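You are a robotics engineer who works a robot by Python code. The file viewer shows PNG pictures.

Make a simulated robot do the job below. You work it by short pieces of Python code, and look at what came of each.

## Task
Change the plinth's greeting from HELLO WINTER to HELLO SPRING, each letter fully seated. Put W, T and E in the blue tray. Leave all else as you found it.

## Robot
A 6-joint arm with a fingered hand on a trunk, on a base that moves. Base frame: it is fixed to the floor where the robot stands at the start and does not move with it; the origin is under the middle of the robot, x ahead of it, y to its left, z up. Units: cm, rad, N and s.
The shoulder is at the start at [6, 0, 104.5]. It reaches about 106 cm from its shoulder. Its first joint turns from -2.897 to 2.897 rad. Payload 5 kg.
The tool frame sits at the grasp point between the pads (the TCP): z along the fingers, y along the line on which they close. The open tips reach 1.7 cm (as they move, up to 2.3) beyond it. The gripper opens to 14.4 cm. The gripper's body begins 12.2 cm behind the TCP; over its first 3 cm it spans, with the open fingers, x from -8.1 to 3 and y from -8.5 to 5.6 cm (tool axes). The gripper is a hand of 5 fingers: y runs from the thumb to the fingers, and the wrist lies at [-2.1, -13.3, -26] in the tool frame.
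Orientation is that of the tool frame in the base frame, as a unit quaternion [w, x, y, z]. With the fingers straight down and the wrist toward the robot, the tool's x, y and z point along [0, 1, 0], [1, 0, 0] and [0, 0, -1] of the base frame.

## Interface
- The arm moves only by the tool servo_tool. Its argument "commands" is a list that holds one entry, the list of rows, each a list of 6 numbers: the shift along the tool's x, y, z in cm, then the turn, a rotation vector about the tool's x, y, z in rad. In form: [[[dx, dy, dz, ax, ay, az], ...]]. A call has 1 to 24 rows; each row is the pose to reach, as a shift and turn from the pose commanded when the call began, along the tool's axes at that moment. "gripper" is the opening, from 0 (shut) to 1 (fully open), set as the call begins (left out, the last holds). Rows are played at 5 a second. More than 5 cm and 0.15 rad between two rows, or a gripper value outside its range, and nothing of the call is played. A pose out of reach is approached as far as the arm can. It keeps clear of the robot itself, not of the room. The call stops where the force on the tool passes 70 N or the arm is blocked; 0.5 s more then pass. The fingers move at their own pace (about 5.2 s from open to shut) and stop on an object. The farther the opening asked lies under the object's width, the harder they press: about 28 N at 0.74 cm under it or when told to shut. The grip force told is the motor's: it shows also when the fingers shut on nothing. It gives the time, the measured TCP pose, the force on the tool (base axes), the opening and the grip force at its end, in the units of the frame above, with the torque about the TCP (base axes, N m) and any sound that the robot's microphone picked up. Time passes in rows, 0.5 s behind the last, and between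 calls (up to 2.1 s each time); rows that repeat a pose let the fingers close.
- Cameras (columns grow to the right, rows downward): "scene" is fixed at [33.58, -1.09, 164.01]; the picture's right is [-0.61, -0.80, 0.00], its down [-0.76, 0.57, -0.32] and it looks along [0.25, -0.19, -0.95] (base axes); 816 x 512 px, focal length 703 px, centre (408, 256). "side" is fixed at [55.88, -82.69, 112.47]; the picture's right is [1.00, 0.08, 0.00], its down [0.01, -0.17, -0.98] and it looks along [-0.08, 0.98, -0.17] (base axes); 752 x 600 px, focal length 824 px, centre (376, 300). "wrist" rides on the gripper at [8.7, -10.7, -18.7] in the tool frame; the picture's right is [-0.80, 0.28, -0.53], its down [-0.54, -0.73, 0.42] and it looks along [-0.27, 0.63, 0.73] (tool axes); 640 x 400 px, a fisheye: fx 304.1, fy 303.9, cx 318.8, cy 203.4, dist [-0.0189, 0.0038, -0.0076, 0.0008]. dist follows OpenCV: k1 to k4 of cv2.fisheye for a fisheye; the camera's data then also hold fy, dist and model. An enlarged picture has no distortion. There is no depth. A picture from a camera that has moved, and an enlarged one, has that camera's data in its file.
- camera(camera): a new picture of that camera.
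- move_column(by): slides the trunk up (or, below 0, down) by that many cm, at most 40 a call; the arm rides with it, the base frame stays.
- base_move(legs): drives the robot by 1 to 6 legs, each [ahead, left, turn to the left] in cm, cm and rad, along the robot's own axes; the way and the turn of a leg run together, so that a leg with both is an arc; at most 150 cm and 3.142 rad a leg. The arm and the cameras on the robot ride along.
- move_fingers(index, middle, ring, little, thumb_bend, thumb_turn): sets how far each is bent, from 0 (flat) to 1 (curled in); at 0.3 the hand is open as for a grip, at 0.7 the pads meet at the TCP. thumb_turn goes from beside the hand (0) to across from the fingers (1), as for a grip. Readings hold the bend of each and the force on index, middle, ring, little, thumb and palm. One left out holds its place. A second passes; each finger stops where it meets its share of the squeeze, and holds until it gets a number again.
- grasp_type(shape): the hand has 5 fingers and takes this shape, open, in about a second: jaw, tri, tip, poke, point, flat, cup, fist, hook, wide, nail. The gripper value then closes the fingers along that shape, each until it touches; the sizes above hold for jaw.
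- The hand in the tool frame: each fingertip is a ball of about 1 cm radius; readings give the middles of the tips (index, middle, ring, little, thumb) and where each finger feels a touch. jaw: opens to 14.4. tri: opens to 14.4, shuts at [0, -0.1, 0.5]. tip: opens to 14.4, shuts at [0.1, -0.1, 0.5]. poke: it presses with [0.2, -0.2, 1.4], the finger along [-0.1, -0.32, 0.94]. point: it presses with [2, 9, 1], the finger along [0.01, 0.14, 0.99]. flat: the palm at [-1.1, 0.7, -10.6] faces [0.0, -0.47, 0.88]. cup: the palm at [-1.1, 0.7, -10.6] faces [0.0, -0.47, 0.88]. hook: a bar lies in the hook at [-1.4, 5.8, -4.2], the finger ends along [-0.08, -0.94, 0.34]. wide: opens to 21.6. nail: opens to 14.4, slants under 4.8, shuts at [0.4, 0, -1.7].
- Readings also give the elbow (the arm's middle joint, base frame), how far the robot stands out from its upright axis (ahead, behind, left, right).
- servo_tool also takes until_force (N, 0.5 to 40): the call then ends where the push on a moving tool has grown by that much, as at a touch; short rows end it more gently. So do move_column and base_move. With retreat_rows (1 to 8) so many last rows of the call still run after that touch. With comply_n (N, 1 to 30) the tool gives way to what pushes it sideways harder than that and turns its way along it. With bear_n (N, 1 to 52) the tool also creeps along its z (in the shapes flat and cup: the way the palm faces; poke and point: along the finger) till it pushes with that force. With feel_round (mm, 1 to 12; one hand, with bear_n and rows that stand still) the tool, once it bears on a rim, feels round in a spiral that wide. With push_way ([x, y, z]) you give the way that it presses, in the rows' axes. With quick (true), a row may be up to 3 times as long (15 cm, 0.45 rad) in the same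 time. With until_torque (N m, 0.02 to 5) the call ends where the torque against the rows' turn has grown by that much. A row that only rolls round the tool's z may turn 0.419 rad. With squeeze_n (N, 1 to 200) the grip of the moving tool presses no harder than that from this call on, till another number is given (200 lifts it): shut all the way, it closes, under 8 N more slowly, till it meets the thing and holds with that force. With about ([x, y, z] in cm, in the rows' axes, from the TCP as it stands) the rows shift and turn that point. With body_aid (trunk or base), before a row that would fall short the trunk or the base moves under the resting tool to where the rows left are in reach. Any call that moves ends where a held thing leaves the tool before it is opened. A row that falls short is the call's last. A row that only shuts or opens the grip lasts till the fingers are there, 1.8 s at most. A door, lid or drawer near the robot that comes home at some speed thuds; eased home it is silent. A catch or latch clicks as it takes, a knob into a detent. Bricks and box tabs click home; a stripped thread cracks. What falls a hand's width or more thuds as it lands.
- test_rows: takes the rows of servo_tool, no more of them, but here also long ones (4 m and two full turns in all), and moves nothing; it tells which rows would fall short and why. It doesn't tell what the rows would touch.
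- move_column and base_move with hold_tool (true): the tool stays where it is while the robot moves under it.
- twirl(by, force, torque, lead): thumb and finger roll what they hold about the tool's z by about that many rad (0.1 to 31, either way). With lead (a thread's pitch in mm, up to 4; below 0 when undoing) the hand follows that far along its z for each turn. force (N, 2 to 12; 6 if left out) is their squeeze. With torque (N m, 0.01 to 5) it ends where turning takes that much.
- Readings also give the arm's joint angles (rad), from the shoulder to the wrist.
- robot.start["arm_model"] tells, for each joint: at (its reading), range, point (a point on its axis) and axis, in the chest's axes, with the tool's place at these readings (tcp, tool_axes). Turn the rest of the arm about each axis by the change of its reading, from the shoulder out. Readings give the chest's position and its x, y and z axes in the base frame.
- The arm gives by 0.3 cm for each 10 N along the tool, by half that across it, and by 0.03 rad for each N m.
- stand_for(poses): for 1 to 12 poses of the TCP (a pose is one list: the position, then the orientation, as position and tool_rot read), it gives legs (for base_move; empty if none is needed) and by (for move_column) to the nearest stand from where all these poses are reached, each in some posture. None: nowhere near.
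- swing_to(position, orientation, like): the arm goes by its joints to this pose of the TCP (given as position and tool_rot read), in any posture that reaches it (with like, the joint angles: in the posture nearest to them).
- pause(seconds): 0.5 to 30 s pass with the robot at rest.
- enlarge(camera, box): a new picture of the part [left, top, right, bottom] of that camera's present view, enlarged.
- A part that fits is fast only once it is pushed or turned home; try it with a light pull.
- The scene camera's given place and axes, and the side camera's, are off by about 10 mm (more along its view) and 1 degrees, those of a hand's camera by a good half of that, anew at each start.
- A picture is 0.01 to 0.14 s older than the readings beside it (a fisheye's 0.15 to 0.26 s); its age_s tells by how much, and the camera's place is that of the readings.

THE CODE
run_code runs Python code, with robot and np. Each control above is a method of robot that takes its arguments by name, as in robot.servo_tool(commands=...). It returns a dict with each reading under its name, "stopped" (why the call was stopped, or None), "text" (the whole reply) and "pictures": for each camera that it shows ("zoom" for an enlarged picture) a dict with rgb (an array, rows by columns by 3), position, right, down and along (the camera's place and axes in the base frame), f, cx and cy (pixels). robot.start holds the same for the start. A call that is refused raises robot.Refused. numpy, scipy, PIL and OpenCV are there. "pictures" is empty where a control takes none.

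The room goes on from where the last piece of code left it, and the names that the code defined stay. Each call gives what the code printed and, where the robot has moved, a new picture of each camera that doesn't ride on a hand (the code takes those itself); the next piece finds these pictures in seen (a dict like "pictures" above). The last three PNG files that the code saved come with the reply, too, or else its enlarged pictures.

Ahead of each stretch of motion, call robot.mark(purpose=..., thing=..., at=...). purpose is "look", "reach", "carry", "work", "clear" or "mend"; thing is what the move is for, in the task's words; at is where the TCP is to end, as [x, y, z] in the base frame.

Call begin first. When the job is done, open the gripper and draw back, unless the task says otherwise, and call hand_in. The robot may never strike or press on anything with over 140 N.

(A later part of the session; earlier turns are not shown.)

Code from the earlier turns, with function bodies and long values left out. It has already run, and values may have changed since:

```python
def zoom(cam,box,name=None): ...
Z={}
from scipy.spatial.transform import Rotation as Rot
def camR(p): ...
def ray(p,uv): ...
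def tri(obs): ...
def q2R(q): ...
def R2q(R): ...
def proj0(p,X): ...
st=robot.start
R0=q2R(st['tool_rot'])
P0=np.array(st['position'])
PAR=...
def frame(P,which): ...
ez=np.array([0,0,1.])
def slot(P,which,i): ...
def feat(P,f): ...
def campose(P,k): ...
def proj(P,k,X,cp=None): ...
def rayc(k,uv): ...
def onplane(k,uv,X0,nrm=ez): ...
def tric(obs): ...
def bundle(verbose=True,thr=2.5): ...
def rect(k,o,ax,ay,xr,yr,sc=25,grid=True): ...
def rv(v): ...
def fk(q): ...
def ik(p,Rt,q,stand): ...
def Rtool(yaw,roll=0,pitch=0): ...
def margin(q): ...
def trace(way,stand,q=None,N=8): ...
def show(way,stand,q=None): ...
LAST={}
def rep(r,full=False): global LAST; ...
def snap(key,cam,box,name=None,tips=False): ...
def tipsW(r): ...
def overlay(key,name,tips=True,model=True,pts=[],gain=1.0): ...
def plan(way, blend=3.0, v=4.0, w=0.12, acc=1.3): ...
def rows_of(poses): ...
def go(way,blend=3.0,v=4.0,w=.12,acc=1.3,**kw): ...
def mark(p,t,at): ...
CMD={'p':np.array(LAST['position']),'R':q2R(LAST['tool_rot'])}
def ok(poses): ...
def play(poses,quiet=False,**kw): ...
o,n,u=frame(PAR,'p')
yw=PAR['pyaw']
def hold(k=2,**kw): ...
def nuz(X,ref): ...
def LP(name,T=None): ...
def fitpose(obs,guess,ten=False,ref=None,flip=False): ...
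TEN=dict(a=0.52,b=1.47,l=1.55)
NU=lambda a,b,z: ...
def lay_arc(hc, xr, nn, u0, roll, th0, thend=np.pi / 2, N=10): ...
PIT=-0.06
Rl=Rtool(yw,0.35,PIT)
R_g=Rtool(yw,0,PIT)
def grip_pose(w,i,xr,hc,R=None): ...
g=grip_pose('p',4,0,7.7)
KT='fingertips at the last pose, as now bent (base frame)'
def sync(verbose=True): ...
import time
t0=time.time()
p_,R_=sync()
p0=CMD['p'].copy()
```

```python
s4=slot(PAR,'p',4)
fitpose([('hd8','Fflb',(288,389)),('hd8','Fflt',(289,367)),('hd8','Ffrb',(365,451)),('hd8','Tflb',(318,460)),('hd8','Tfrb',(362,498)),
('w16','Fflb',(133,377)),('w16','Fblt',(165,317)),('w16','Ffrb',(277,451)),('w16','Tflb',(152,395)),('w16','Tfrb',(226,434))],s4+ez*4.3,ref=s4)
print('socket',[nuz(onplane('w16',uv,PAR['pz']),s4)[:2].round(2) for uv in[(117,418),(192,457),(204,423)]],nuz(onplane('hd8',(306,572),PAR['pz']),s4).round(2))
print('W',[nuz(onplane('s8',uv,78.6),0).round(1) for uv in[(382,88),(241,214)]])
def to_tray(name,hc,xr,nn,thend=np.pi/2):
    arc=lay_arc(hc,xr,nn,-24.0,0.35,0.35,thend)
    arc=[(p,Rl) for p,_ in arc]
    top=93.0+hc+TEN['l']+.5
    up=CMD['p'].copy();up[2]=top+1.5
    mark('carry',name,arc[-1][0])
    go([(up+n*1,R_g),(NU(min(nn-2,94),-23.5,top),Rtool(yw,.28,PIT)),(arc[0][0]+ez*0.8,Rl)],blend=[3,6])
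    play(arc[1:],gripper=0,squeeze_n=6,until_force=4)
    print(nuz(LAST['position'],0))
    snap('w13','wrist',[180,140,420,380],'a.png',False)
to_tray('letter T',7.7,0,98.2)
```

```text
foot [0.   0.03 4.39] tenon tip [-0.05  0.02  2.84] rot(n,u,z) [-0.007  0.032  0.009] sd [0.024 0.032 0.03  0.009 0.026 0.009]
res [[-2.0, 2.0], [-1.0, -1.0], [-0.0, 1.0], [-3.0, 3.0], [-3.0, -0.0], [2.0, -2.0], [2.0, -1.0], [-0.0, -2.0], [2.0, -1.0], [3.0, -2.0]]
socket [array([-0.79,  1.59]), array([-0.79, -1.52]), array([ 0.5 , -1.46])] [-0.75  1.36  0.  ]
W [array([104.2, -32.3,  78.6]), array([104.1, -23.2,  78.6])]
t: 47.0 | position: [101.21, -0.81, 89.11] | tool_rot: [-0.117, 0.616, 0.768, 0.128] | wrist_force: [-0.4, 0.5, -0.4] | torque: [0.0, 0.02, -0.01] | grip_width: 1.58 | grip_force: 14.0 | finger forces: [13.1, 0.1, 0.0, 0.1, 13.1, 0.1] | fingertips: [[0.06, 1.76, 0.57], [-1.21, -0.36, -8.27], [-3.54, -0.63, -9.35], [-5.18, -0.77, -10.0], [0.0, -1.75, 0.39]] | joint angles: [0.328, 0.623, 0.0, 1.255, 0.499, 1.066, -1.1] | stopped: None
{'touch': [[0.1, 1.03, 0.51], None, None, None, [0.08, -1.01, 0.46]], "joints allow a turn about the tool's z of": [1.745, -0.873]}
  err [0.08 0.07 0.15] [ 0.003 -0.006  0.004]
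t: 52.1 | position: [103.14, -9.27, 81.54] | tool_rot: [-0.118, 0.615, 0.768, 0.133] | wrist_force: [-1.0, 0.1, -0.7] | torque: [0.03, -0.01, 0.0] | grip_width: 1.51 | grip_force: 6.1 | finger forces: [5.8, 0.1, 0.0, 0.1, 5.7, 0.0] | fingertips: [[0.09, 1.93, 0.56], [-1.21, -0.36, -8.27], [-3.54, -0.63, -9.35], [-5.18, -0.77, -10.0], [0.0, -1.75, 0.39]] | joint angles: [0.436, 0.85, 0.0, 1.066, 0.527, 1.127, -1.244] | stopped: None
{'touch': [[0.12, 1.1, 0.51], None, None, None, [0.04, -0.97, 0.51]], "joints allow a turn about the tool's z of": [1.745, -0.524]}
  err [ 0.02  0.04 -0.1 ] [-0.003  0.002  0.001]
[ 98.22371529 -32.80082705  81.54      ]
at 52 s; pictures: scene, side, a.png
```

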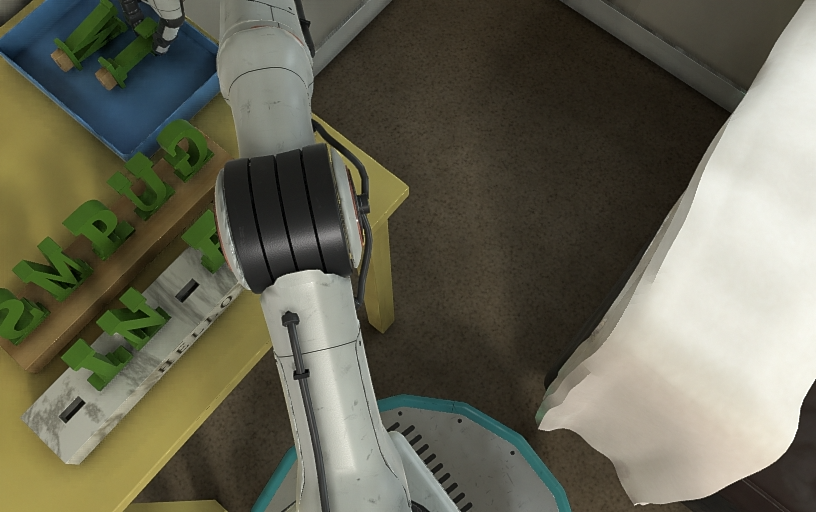

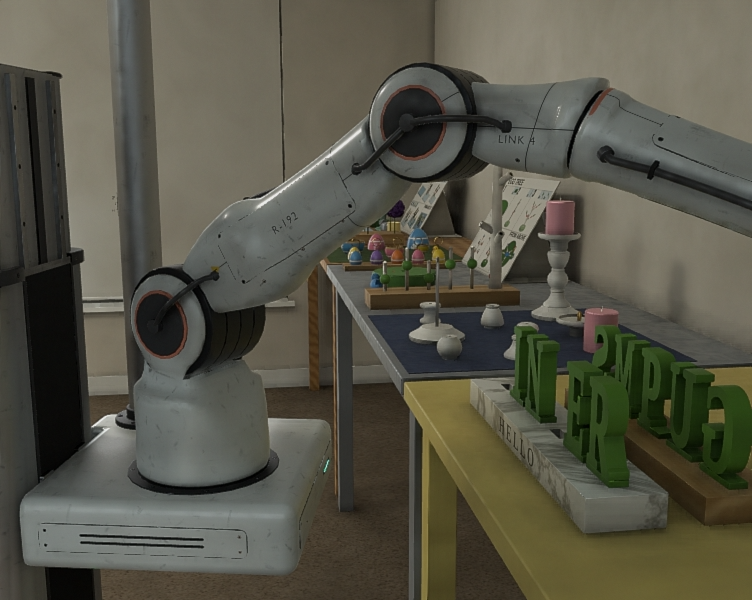

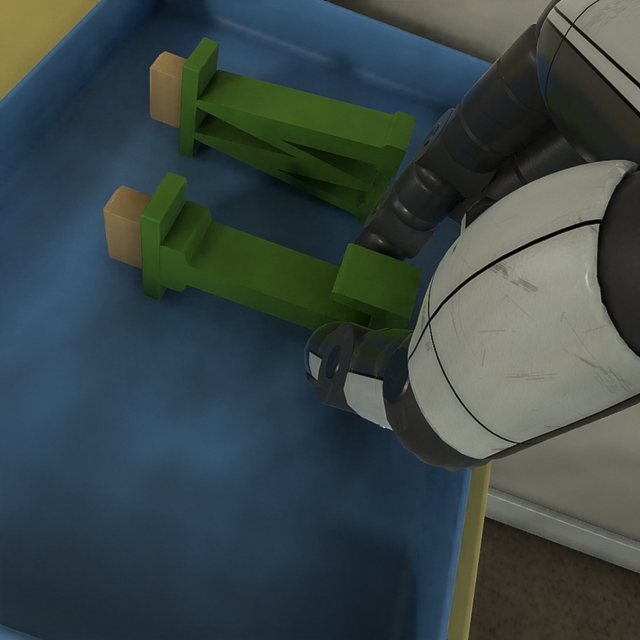

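```python
play([(CMD['p']-ez*0.25,Rl)],until_force=3)
mark('clear','letter T',CMD['p']+ez*6)
hold(1,gripper=0.23)
def pick(name,w,i,xr,hc,via,sq=14,lift=True):
    g=grip_pose(w,i,xr,hc)
    top=slot(PAR,w,i)[2]+PAR['hl']
    mark('reach',name,g)
    a=g.copy();a[2]=top+6.0
    b=g.copy();b[2]=top+2.2
    ps=plan(via+[(a+n*.3,R_g),(b,R_g)],blend=3)
    k=int(np.ceil((b[2]-g[2])/1.2))
    return g,ps+[(b+(g-b)*s,R_g) for s in np.linspace(0,1,k+1)[1:]]
g,ps=pick('letter E','p',5,-0.95,7.8,[(np.r_[CMD['p'][:2],96.5],Rtool(yw,.2,PIT))])
play(ps)
snap('w15','wrist',[210,170,400,360],'a.png')
```

```text
t: 52.6 | position: [103.14, -9.33, 81.38] | tool_rot: [-0.118, 0.615, 0.768, 0.133] | wrist_force: [0.2, 0.4, -0.3] | torque: [0.06, 0.03, 0.0] | grip_width: 1.51 | grip_force: 6.2 | finger forces: [5.9, 0.1, 0.0, 0.0, 5.8, 0.0] | fingertips: [[0.09, 1.93, 0.56], [-1.21, -0.36, -8.27], [-3.54, -0.63, -9.35], [-5.18, -0.77, -10.0], [0.0, -1.75, 0.39]] | joint angles: [0.436, 0.853, 0.0, 1.068, 0.531, 1.124, -1.246] | stopped: None
{'touch': [[0.15, 1.1, 0.49], None, None, None, [-0.02, -0.92, 0.54]], "joints allow a turn about the tool's z of": [1.745, -0.524]}
  err [ 0.02 -0.02 -0.01] [-0.003  0.002  0.001]
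t: 54.5 | position: [103.14, -9.33, 81.38] | tool_rot: [-0.118, 0.615, 0.768, 0.133] | wrist_force: [1.1, -0.1, 0.0] | torque: [0.0, 0.01, 0.01] | grip_width: 3.3 | grip_force: 0.0 | finger forces: [0.1, 0.1, 0.0, 0.0, 0.0, 0.1] | fingertips: [[0.01, 2.69, 0.65], [-1.18, -0.6, -6.71], [-3.48, -0.98, -7.96], [-5.15, -1.04, -8.81], [-0.09, -2.75, 0.44]] | joint angles: [0.436, 0.853, 0.0, 1.068, 0.531, 1.124, -1.246] | stopped: None
{'mean force': [0.1, -0.06, -0.06], "joints allow a turn about the tool's z of": [1.745, -0.524]}
  err [ 0.02 -0.02 -0.01] [-0.003  0.002  0.001]
t: 59.6 | position: [69.96, 0.8, 89.99] | tool_rot: [0.018, 0.619, 0.785, 0.023] | wrist_force: [0.2, 0.8, -0.5] | torque: [0.0, -0.01, -0.01] | grip_width: 3.57 | grip_force: 0.0 | finger forces: [0.0, 0.0, 0.0, 0.0, 0.1, 0.0] | fingertips: [[0.79, 2.63, 0.62], [-1.76, -0.47, -6.68], [-3.48, -0.98, -7.96], [-5.23, -1.24, -8.75], [-0.09, -2.75, 0.44]] | joint angles: [0.372, -0.367, 0.0, 2.374, 0.478, 0.738, -1.243] | stopped: None
{"joints allow a turn about the tool's z of": [0.175, -1.571]}
  err [0.06 0.01 0.08] [ 0.002  0.    -0.003]
at 60 s; pictures: scene, side, a.png
```

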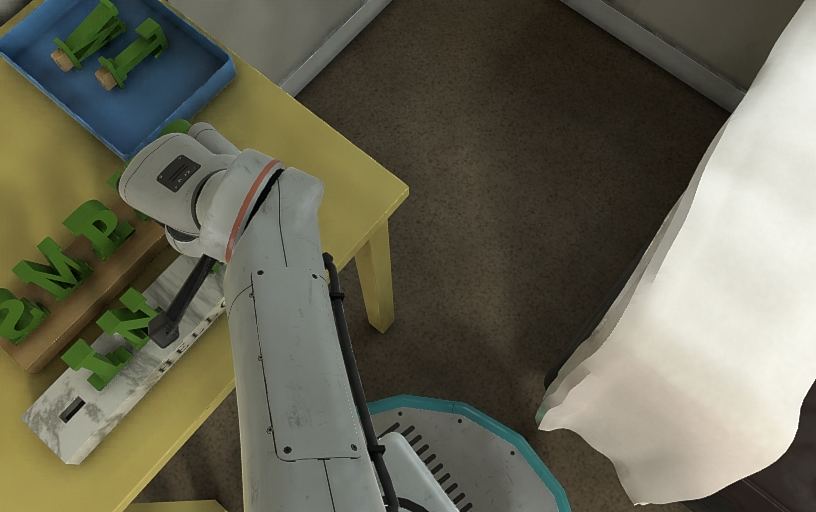

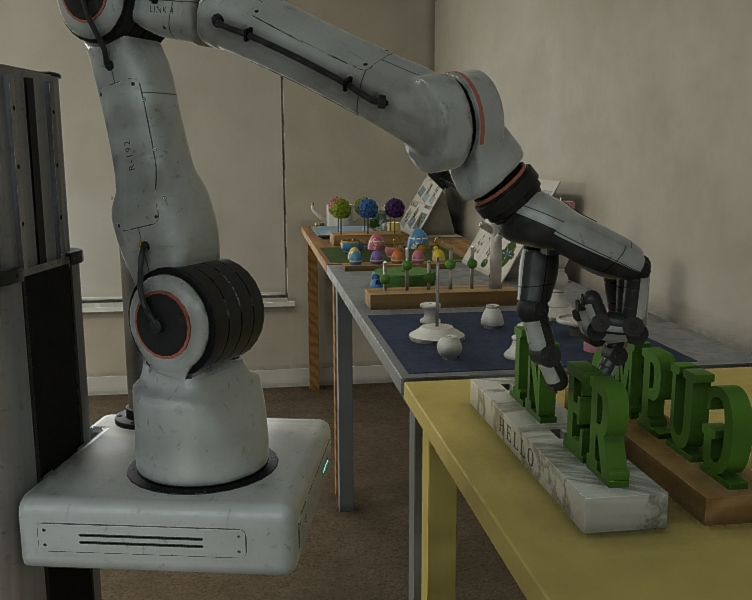

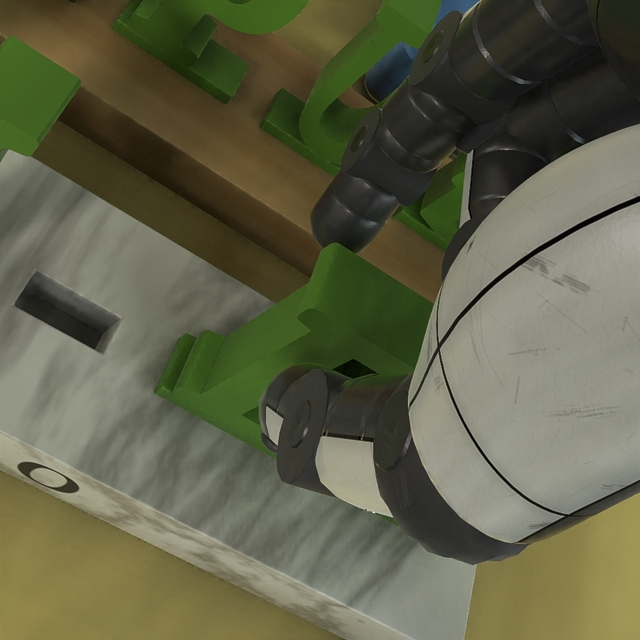

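```python
print(LAST['text'])
rep(robot.pause(seconds=0.5),True)
snap('w15','wrist',[210,170,400,360],'a.png',True)
```

```text
t: 59.6
position: [69.96, 0.8, 89.99]
tool_rot: [0.018, 0.619, 0.785, 0.023]
wrist_force: [0.2, 0.8, -0.5]
torque: [0.0, -0.01, -0.01]
grip_width: 3.57
grip_force: 0.0
shape: tip
bend: [0.61, 0.93, 0.95, 0.96, 0.61, 1.0]
finger forces: [0.0, 0.0, 0.0, 0.0, 0.1, 0.0]
fingertips: [[0.79, 2.63, 0.62], [-1.76, -0.47, -6.68], [-3.48, -0.98, -7.96], [-5.23, -1.24, -8.75], [-0.09, -2.75, 0.44]]
joint angles: [0.372, -0.367, 0.0, 2.374, 0.478, 0.738, -1.243]
elbow: [19.61, 9.15, 128.63]
joints allow a turn about the tool's z of: [0.175, -1.571]
trunk travel left (down, up): [-35.4, 23.6]
robot x, y, heading: [22.21, 5.91, 0.001]
stands out: [53.8, 31.9, 31.9, 31.9]
chest position: [22.21, 6.0, 94.49]
chest axes: [[1.0, 0.0029, -0.0002], [-0.0029, 1.0, -0.0003], [0.0002, 0.0003, 1.0]]
t: 60.1
position: [69.95, 0.79, 89.99]
tool_rot: [0.018, 0.619, 0.785, 0.023]
wrist_force: [-0.3, 0.5, 0.0]
mean force: [-0.4, -0.07, -0.02]
torque: [-0.02, 0.01, 0.01]
grip_width: 3.74
grip_force: 0.1
shape: tip
bend: [0.61, 0.93, 0.95, 0.96, 0.61, 1.0]
finger forces: [0.1, 0.0, 0.1, 0.0, 0.0, 0.1]
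fingertips: [[1.03, 2.74, 0.56], [-2.02, -0.48, -6.67], [-3.48, -0.98, -7.96], [-5.23, -1.24, -8.75], [-0.09, -2.75, 0.44]]
joint angles: [0.372, -0.367, 0.0, 2.374, 0.478, 0.738, -1.243]
elbow: [19.75, 9.37, 129.14]
trunk travel left (down, up): [-35.4, 23.6]
robot x, y, heading: [22.21, 5.91, 0.001]
stands out: [53.7, 31.9, 31.9, 31.9]
chest position: [22.21, 6.0, 94.49]
chest axes: [[1.0, 0.0029, -0.0002], [-0.0029, 1.0, -0.0003], [0.0002, 0.0003, 1.0]]
w15 tip [342.1 204.5] 35.0
w15 tip [314.6 400.9] 40.2
at 60 s; pictures: scene, side, a.png
```

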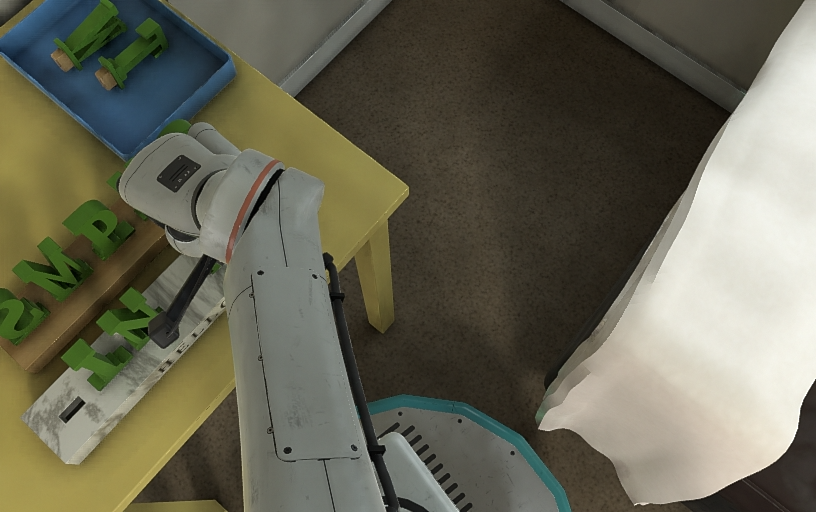

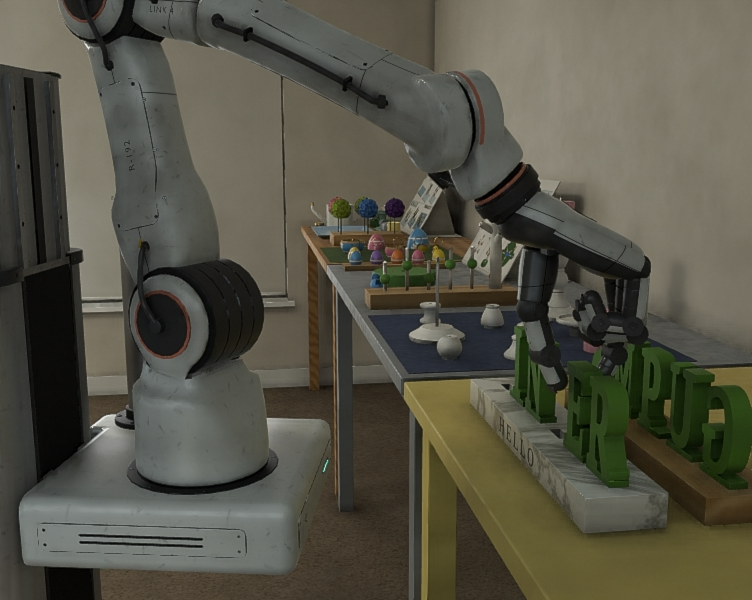

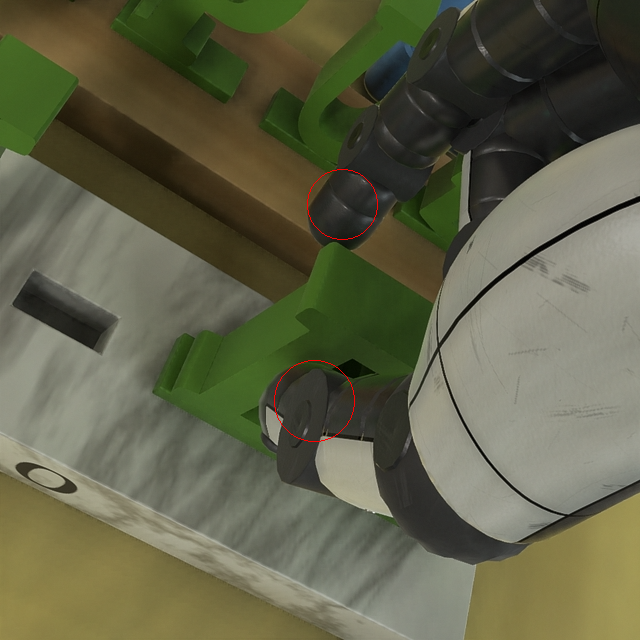

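```python
hold(1,gripper=0.17)
snap('w15','wrist',[210,170,400,360],'a.png',True)
```

```text
t: 65.6 | position: [69.91, 0.79, 89.99] | tool_rot: [0.018, 0.619, 0.785, 0.023] | wrist_force: [-1.8, -0.4, 0.0] | torque: [0.04, 0.01, -0.01] | grip_width: 2.9 | grip_force: 5.8 | finger forces: [0.4, 0.1, 0.0, 0.0, 2.2, 0.0] | fingertips: [[0.12, 2.41, 0.42], [-1.51, -0.33, -8.44], [-3.68, -0.62, -9.3], [-5.4, -0.78, -9.95], [0.15, -1.45, 0.34]] | joint angles: [0.372, -0.368, 0.0, 2.374, 0.476, 0.74, -1.243] | stopped: None
{'mean force': [-0.81, 0.0, 0.05], 'touch': [[0.12, 1.5, 0.3], None, None, None, [0.15, -0.56, 0.37]], "joints allow a turn about the tool's z of": [0.175, -1.571]}
  err [ 0.01 -0.    0.08] [ 0.002  0.    -0.003]
w15 tip [366.5 228.7] 35.1
w15 tip [324.8 348.9] 39.0
at 66 s; pictures: scene, side, a.png
```

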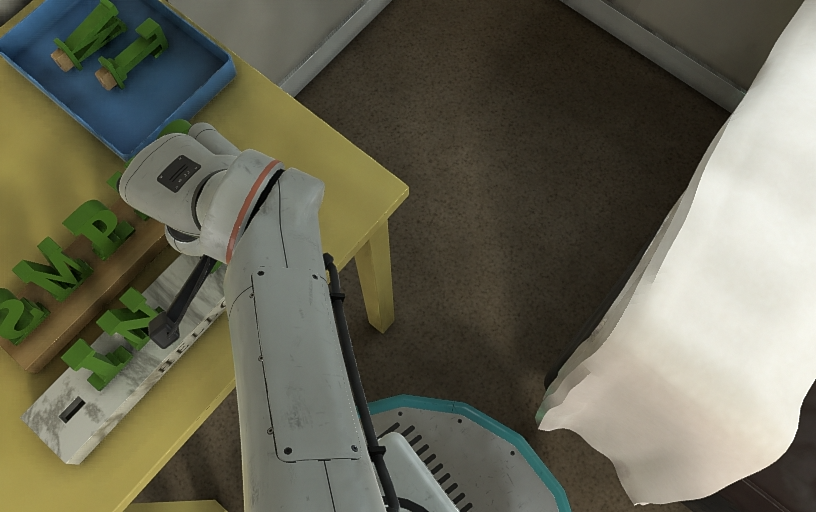

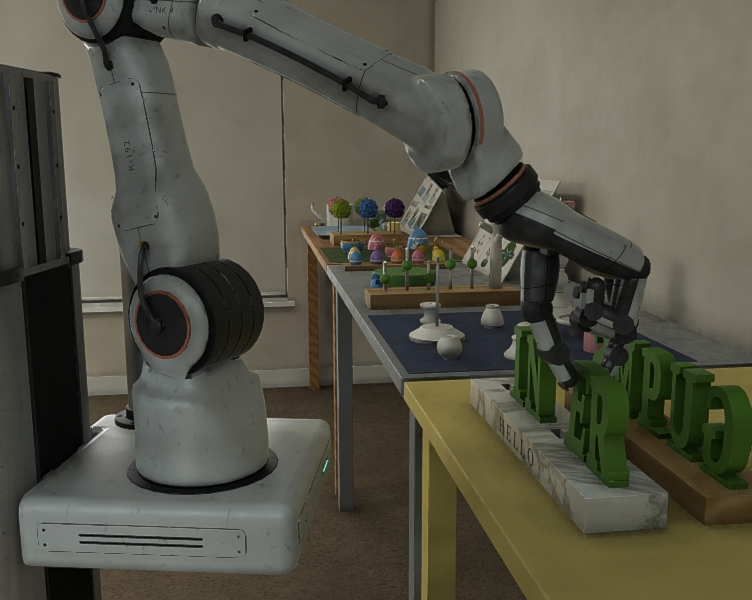

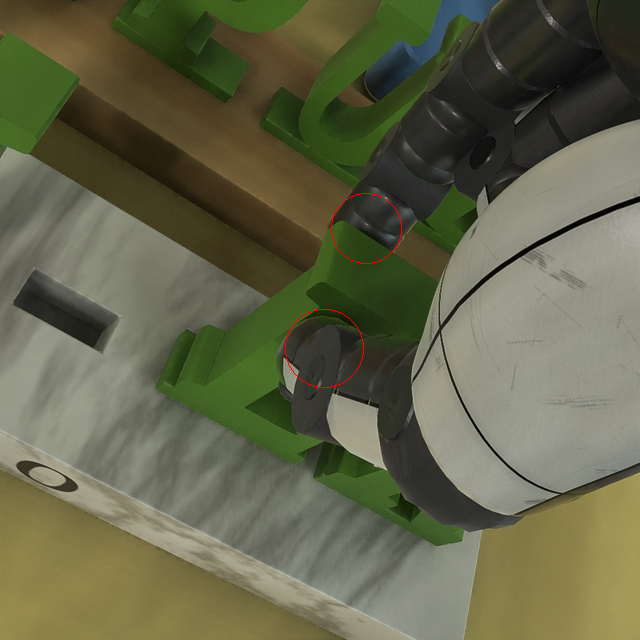

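```python
hold(1,gripper=0,squeeze_n=14)
snap('w15','wrist',[210,170,400,360],'a.png',True)
```

```text
t: 66.3 | position: [69.9, 0.74, 89.85] | tool_rot: [0.018, 0.619, 0.785, 0.023] | wrist_force: [-1.7, -0.6, -0.1] | torque: [-0.01, 0.04, 0.02] | grip_width: 2.67 | grip_force: 13.8 | finger forces: [7.4, 0.1, 0.0, 0.0, 9.0, 0.0] | fingertips: [[0.1, 2.26, 0.36], [-1.27, -0.31, -8.25], [-3.54, -0.57, -9.33], [-5.28, -0.84, -9.95], [0.08, -1.36, 0.31]] | joint angles: [0.372, -0.368, 0.0, 2.374, 0.476, 0.74, -1.241] | stopped: None
{'mean force': [-1.54, -0.45, -0.26], 'touch': [[0.04, 1.51, 0.35], None, None, None, [-0.06, -0.54, 0.39]], "joints allow a turn about the tool's z of": [0.175, -1.571]}
  err [ 0.   -0.05 -0.06] [ 0.002  0.    -0.003]
w15 tip [365.8 235.4] 35.1
w15 tip [327.8 349.3] 38.7
at 66 s; pictures: scene, side, a.png
```

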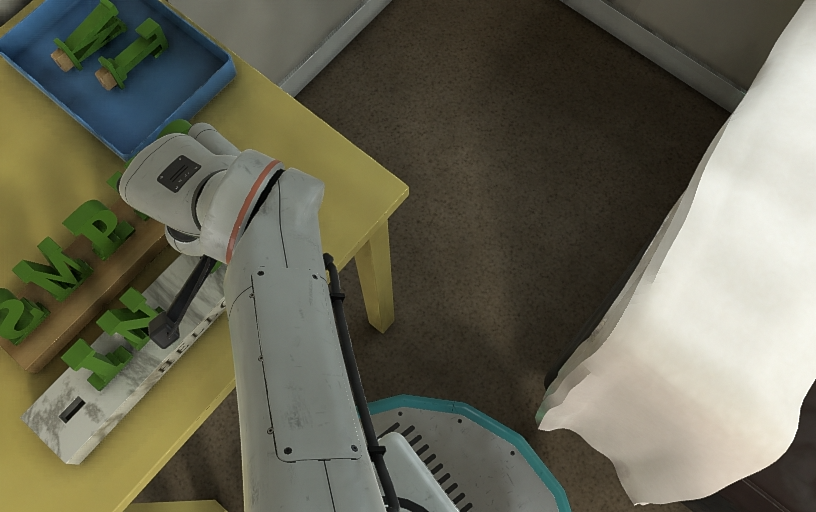

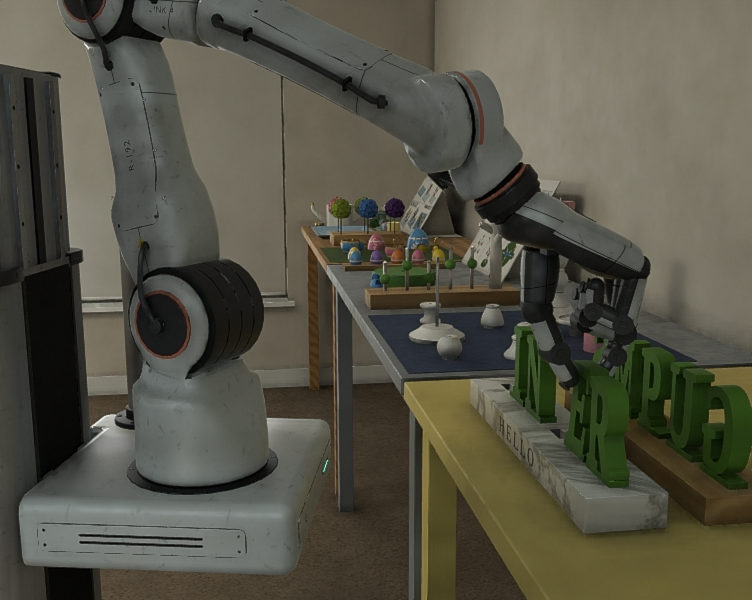

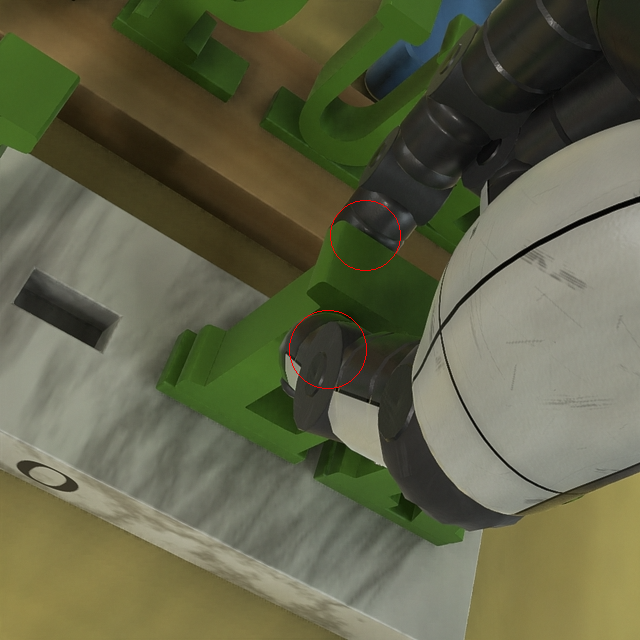

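```python
mark('carry','letter E',NU(91.9,-33,82))
p0=CMD['p'].copy()
r=play([(p0-n*.4+ez*h,R_g) for h in(.1,.6,1.1,1.6,2.1)],until_force=8)
if not r['stopped'] and min(r['finger forces'][0],r['finger forces'][4])>4:
    yc=(r['fingertips'][0][1]+r['fingertips'][4][1])/2
    to_tray('letter E',7.8,-0.95,92.3-yc,np.pi/2+0.06)
```

```text
t: 67.7 | position: [69.41, 0.72, 91.96] | tool_rot: [0.018, 0.618, 0.785, 0.023] | wrist_force: [-0.1, 0.7, 0.1] | torque: [-0.02, -0.02, 0.01] | grip_width: 2.61 | grip_force: 14.1 | finger forces: [8.8, 0.0, 0.0, 0.0, 8.7, 0.0] | fingertips: [[0.1, 2.26, 0.36], [-1.17, -0.33, -8.36], [-3.54, -0.57, -9.33], [-5.28, -0.84, -9.95], [-0.05, -1.41, 0.31]] | joint angles: [0.379, -0.401, 0.0, 2.346, 0.417, 0.801, -1.21] | stopped: None
{'touch': [[0.15, 1.5, 0.28], None, None, None, [0.12, -0.44, 0.45]], "joints allow a turn about the tool's z of": [0.175, -1.571]}
  err [-0.1   0.02 -0.05] [ 0.002  0.    -0.004]
t: 71.8 | position: [94.98, -2.36, 89.46] | tool_rot: [-0.118, 0.615, 0.769, 0.13] | wrist_force: [0.0, -0.4, -0.3] | torque: [0.0, -0.01, 0.05] | grip_width: 2.61 | grip_force: 14.4 | finger forces: [8.8, 0.0, 0.1, 0.0, 8.8, 0.0] | fingertips: [[0.1, 2.26, 0.36], [-1.17, -0.33, -8.36], [-3.54, -0.57, -9.33], [-5.28, -0.84, -9.95], [-0.05, -1.41, 0.31]] | joint angles: [0.386, 0.466, 0.0, 1.487, 0.557, 1.054, -1.215] | stopped: None
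{'touch': [[0.14, 1.49, 0.35], None, None, None, [0.03, -0.47, 0.37]], "joints allow a turn about the tool's z of": [2.269, -1.222]}
  err [ 0.01 -0.02  0.08] [ 0.001 -0.002  0.001]
t: 77.3 | position: [97.29, -12.16, 82.23] | tool_rot: [-0.119, 0.615, 0.769, 0.129] | wrist_force: [0.9, 0.4, -0.8] | torque: [0.01, -0.03, 0.0] | grip_width: 2.22 | grip_force: 6.2 | finger forces: [3.6, 0.1, 0.0, 0.1, 3.6, 0.0] | fingertips: [[0.2, 2.29, 0.46], [-1.17, -0.33, -8.36], [-3.54, -0.57, -9.33], [-5.28, -0.84, -9.95], [0.09, -1.42, 0.37]] | joint angles: [0.511, 0.716, 0.0, 1.281, 0.565, 1.129, -1.372] | stopped: None
{'touch': [[0.07, 1.49, 0.4], None, None, None, [0.17, -0.47, 0.4]], "joints allow a turn about the tool's z of": [2.094, -0.873]}
  err [ 0.03 -0.15  0.11] [ 0.004 -0.001  0.001]
[ 91.8649977  -34.26414886  82.23      ]
at 77 s; pictures: scene, side, a.png
```

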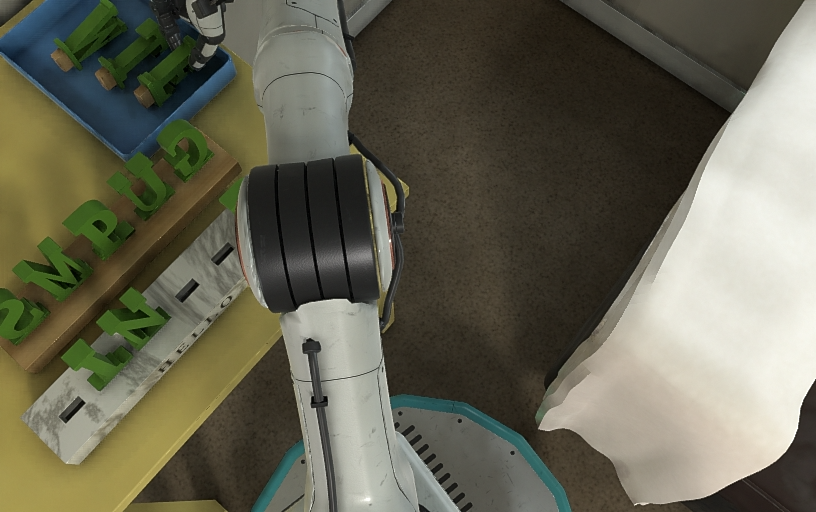

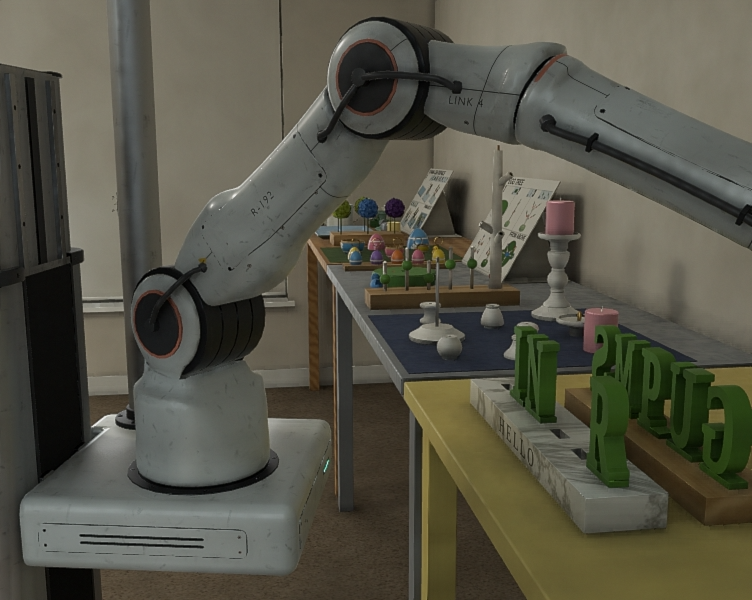

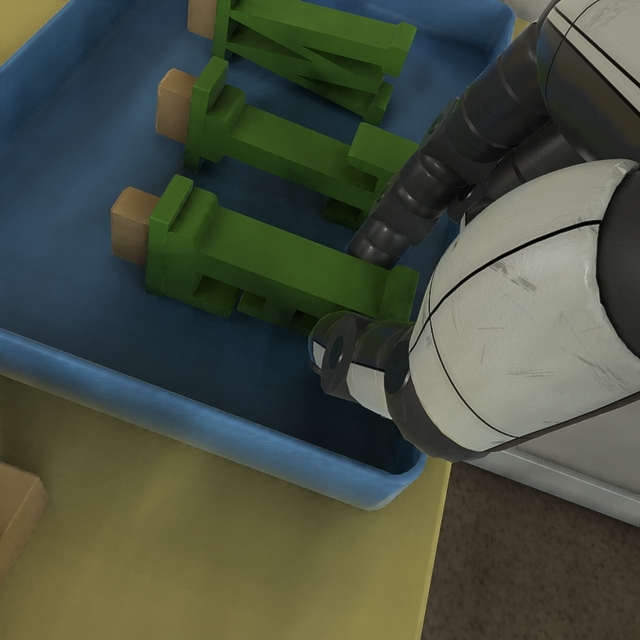

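```python
play([(CMD['p']-ez*0.3,Rl)],until_force=3)
mark('clear','letter E',CMD['p']+ez*4)
hold(1,gripper=0.24)
p0=CMD['p'].copy()
play([(p0+n*.2+ez*h,Rl) for h in(.8,2.3,4.5)])
g=grip_pose('p',2,0,7.3)
mark('reach','letter I',g)
go([(np.r_[CMD['p'][:2],96.5],Rtool(yw,.25,PIT)),(g+ez*7.5+n*1.0,R_g),(g+ez*3.7,R_g)],blend=[5,3],gripper=0.36)
snap('w15','wrist',[170,110,430,370]);overlay('w15','a.png')
p_,R_=sync()
```

```text
t: 78.0 | position: [97.32, -12.06, 81.86] | tool_rot: [-0.118, 0.615, 0.769, 0.129] | wrist_force: [0.3, -0.4, 0.1] | torque: [-0.01, 0.0, 0.01] | grip_width: 2.22 | grip_force: 6.2 | finger forces: [3.6, 0.0, 0.1, 0.0, 3.7, 0.0] | fingertips: [[0.2, 2.29, 0.46], [-1.17, -0.33, -8.36], [-3.54, -0.57, -9.33], [-5.28, -0.84, -9.95], [0.09, -1.42, 0.37]] | joint angles: [0.51, 0.719, 0.0, 1.283, 0.569, 1.122, -1.374] | stopped: None
{'touch': [[0.08, 1.44, 0.37], None, None, None, [0.15, -0.58, 0.41]], "joints allow a turn about the tool's z of": [2.094, -0.873]}
  err [ 0.06 -0.05  0.04] [ 0.003 -0.003  0.001]
t: 79.5 | position: [97.3, -12.08, 81.85] | tool_rot: [-0.118, 0.615, 0.769, 0.129] | wrist_force: [0.0, -0.5, -0.8] | torque: [0.0, -0.02, 0.04] | grip_width: 3.72 | grip_force: 0.0 | finger forces: [0.0, 0.0, 0.1, 0.0, 0.0, 0.0] | fingertips: [[-0.02, 2.85, 0.51], [-1.19, -0.55, -7.17], [-3.45, -1.01, -7.94], [-5.2, -1.05, -8.95], [-0.01, -2.88, 0.42]] | joint angles: [0.511, 0.717, 0.0, 1.283, 0.569, 1.122, -1.375] | stopped: None
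{'mean force': [0.08, 0.32, 0.28], "joints allow a turn about the tool's z of": [2.094, -0.873]}
  err [ 0.04 -0.07  0.03] [ 0.003 -0.003  0.001]
t: 80.6 | position: [97.54, -12.07, 86.27] | tool_rot: [-0.118, 0.615, 0.769, 0.129] | wrist_force: [-0.6, 0.5, -0.8] | torque: [0.0, 0.03, 0.07] | grip_width: 3.71 | grip_force: 0.1 | finger forces: [0.0, 0.0, 0.0, 0.0, 0.0, 0.1] | fingertips: [[-0.02, 2.85, 0.51], [-1.28, -0.6, -6.62], [-3.41, -0.99, -7.82], [-5.2, -1.22, -8.76], [-0.01, -2.88, 0.42]] | joint angles: [0.51, 0.682, 0.0, 1.229, 0.503, 1.19, -1.314] | stopped: None
{"joints allow a turn about the tool's z of": [2.094, -0.698]}
  err [ 0.08 -0.11 -0.05] [ 0.003 -0.003  0.001]
Traceback (most recent call last):
  File "code38", line 9, in <module>
    go([(np.r_[CMD['p'][:2],96.5],Rtool(yw,.25,PIT)),(g+ez*7.5+n*1.0,R_g),(g+ez*3.7,R_g)],blend=[5,3],gripper=0.36)
    ~~^^^^^^^^^^^^^^^^^^^^^^^^^^^^^^^^^^^^^^^^^^^^^^^^^^^^^^^^^^^^^^^^^^^^^^^^^^^^^^^^^^^^^^^^^^^^^^^^^^^^^^^^^^^^^
  File "code18", line 46, in go
    def go(way,blend=3.0,v=4.0,w=.12,acc=1.3,**kw): return play(plan(way,blend,v,w,acc),**kw)
                                                           ~~~~^^^^^^^^^^^^^^^^^^^^^^^^^^^^^^
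  File "code21", line 6, in play
    if not s.startswith('every'): raise RuntimeError(s)
                                  ^^^^^^^^^^^^^^^^^^^^^
RuntimeError: would fall short: row 15, 16, 17 (row 15: the arm would meet the robot's body; short by 2.4 cm and 0.017 rad; the last pose is in reach with the trunk moved by 5.0 cm; with body_aid the robot looks for a place from which the rows are in reach)
at 81 s; pictures: scene, side
```

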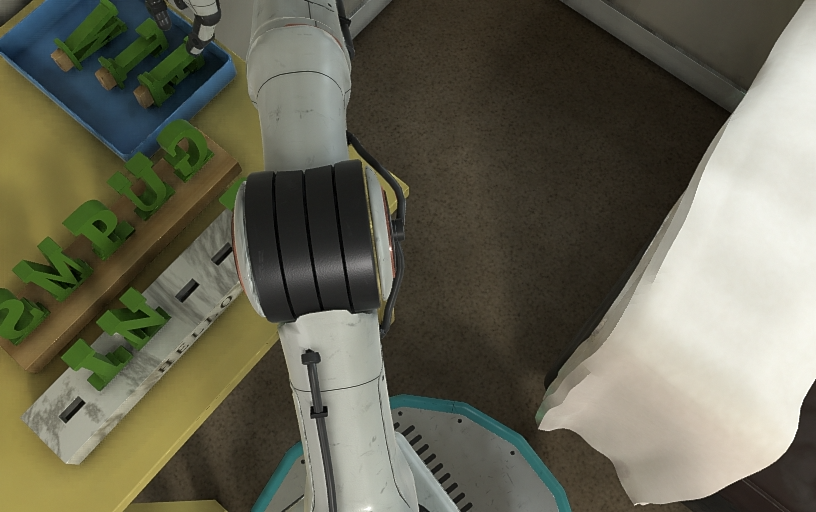

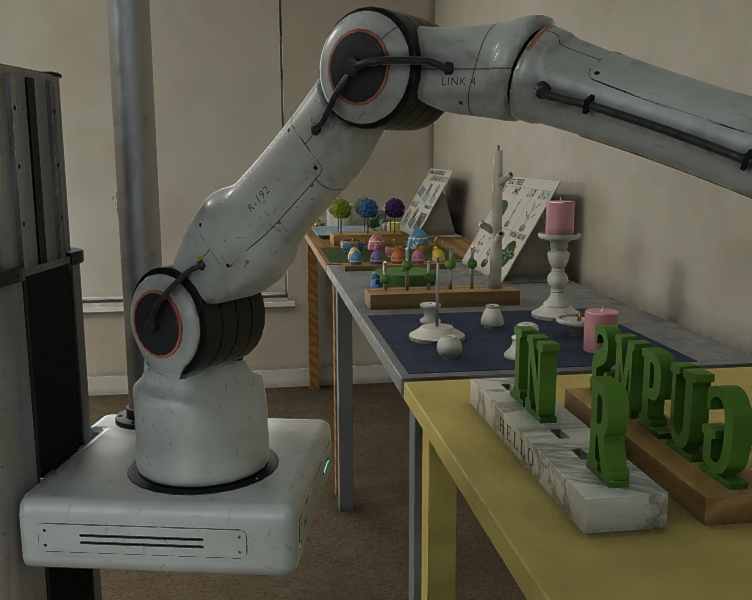

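```python
Wp=lambda w,i,h,dy=0:[*(slot(PAR,w,i)+ez*h),yw+dy,0,PIT]
for stand in[(19.2,5.9,0,94.45),(19.2,5.9,0,98)]:
    s0=[*CMD['p'],yw,.35,PIT]
    show([s0,Wp('p',2,14),Wp('p',2,8),Wp('p',3,6),Wp('p',3,13),Wp('r',1,13),Wp('r',1,6),Wp('r',1,14),Wp('p',1,12,-np.pi),Wp('p',1,6,-np.pi),Wp('p',1,13,-np.pi),Wp('r',5,14),Wp('r',5,9),Wp('r',5,14),Wp('p',6,13,-np.pi),Wp('p',6,9,-np.pi)],stand,np.array(LAST['joint angles']))
```

```text
(19.2, 5.9, 0, 94.45)
   [0.25  0.2   0.001] [-0.24 -0.49  0.    2.32 -0.19  0.7  -0.17]
   [0.13 0.15 0.  ] [-0.24 -0.44  0.    2.44 -0.14  0.51 -0.11]
   [0.11  0.14  0.001] [-0.02 -0.39  0.    2.45  0.23  0.47 -0.61]
   [0.13  0.15  0.001] [-0.02 -0.46  0.    2.33  0.07  0.69 -0.55]
   [0.27 0.19 0.  ] [-0.31 -0.11  0.    2.05 -0.25  0.58 -0.  ]
   [0.41  0.14  0.001] [-0.31 -0.04  0.    2.15 -0.25  0.38  0.11]
   [0.42  0.15  0.001] [-0.31 -0.12  0.    2.03 -0.25  0.61 -0.01]
   [0.12  0.15  0.001] [-0.42  0.41  0.    1.42 -1.    2.69  2.2 ]
   [0.22  0.19  0.001] [-0.42  0.45  0.    1.51 -0.78  2.4   2.41]
   [0.11  0.15  0.001] [-0.42  0.4   0.    1.4  -1.06  2.75  2.15]
   [0.11  0.15  0.001] [ 0.33  0.07  0.    1.82  0.35  0.82 -1.12]
   [0.66 0.26 0.  ] [ 0.33  0.11  0.    1.9   0.48  0.7  -1.2 ]
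   [0.67 0.26 0.  ] [ 0.33  0.07  0.    1.82  0.35  0.82 -1.12]
   [0.09  0.13  0.001] [ 0.11  0.48  0.    1.29 -1.46  2.77  1.56]
   [0.13  0.14  0.001] [ 0.11  0.5   0.    1.36 -1.25  2.54  1.77]
(19.2, 5.9, 0, 98)
   [0.18  0.17  0.001] [-0.24 -0.46  0.    2.39 -0.16  0.59 -0.13]
   [0.07 0.12 0.  ] [-0.24 -0.39  0.    2.49 -0.11  0.39 -0.07]
   [0.06 0.11 0.  ] [-0.02 -0.34  0.    2.51  0.38  0.36 -0.7 ]
   [0.07  0.12  0.001] [-0.02 -0.43  0.    2.39  0.14  0.58 -0.57]
   [0.2  0.16 0.  ] [-0.31 -0.08  0.    2.11 -0.24  0.48  0.05]
   [0.37  0.1   0.001] [-0.31  0.01  0.    2.2  -0.28  0.27  0.2 ]
   [0.38  0.11  0.001] [-0.31 -0.09  0.    2.09 -0.25  0.51  0.04]
   [0.32  0.22  0.001] [-0.42  0.43  0.    1.48 -0.86  2.5   2.34]
   [0.39 0.25 0.  ] [-0.42  0.48  0.    1.55 -0.7   2.27  2.49]
   [0.32  0.22  0.001] [-0.42  0.42  0.    1.47 -0.89  2.55  2.31]
   [0.31  0.18  0.001] [ 0.33  0.1   0.    1.88  0.44  0.74 -1.17]
   [0.62 0.23 0.  ] [ 0.33  0.15  0.    1.95  0.58  0.63 -1.28]
   [0.62 0.24 0.  ] [ 0.33  0.1   0.    1.88  0.44  0.74 -1.17]
   [0.3   0.19  0.001] [ 0.11  0.49  0.    1.36 -1.27  2.56  1.75]
   [0.32 0.2  0.  ] [ 0.11  0.52  0.    1.41 -1.14  2.39  1.9 ]
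at 81 s; pictures: none, as the robot has not moved
```

```python
mark('reach','letter I',g)
rep(robot.base_move(legs=[[-3.2,0,0]]));print(LAST['robot x, y, heading'],LAST['chest position'])
CMD['p'],CMD['R']=sync()
go([(np.r_[CMD['p'][:2],96.5],Rtool(yw,.25,PIT)),(g+ez*7.5+n*1.0,R_g),(g+ez*3.7,R_g)],blend=[5,3],gripper=0.36)
snap('w17','wrist',[170,110,430,370]);overlay('w17','a.png')
snap('hd9','side',[460,270,620,398],'b.png',True)
```

```text
t: 81.7 | position: [94.27, -12.16, 86.35] | tool_rot: [-0.118, 0.615, 0.769, 0.13] | wrist_force: [-0.4, 0.1, 0.1] | torque: [-0.01, 0.0, -0.02] | grip_width: 3.73 | grip_force: 0.1 | finger forces: [0.0, 0.0, 0.0, 0.0, 0.0, 0.1] | fingertips: [[0.18, 2.78, 0.58], [-1.28, -0.6, -6.62], [-3.41, -0.99, -7.82], [-5.07, -1.24, -8.82], [-0.01, -2.88, 0.42]] | joint angles: [0.51, 0.684, 0.0, 1.229, 0.503, 1.192, -1.316] | stopped: None
[18.96, 5.82, 0.0] [19.1, 5.82, 94.35]
sync [-3.21 -0.12 -0.06] [ 0.0018 -0.0038  0.0011] measured-cmd [ 0.02 -0.08  0.09]
t: 86.1 | position: [65.67, 17.97, 93.28] | tool_rot: [0.018, 0.62, 0.784, 0.024] | wrist_force: [-0.2, -0.3, -0.1] | torque: [0.02, 0.03, -0.02] | grip_width: 5.35 | grip_force: 0.1 | finger forces: [0.1, 0.0, 0.0, 0.0, 0.1, 0.0] | fingertips: [[-0.01, 3.57, 0.66], [-1.17, -0.62, -6.68], [-3.41, -0.99, -7.82], [-5.07, -1.24, -8.82], [0.04, -3.7, 0.37]] | joint angles: [-0.232, -0.473, 0.0, 2.367, -0.159, 0.628, -0.161] | stopped: None
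{"joints allow a turn about the tool's z of": [0.0, 0.0]}
  err [-0.15 -0.03  0.17] [0.    0.002 0.   ]
w17 tip [382.  290.9] 23.4
w17 tip [328.5 453.4] 28.7
hd9 tip [439.  196.3] 37.9
hd9 tip [171.6 209.3] 38.3
at 86 s; pictures: scene, side, a.png, b.png
```

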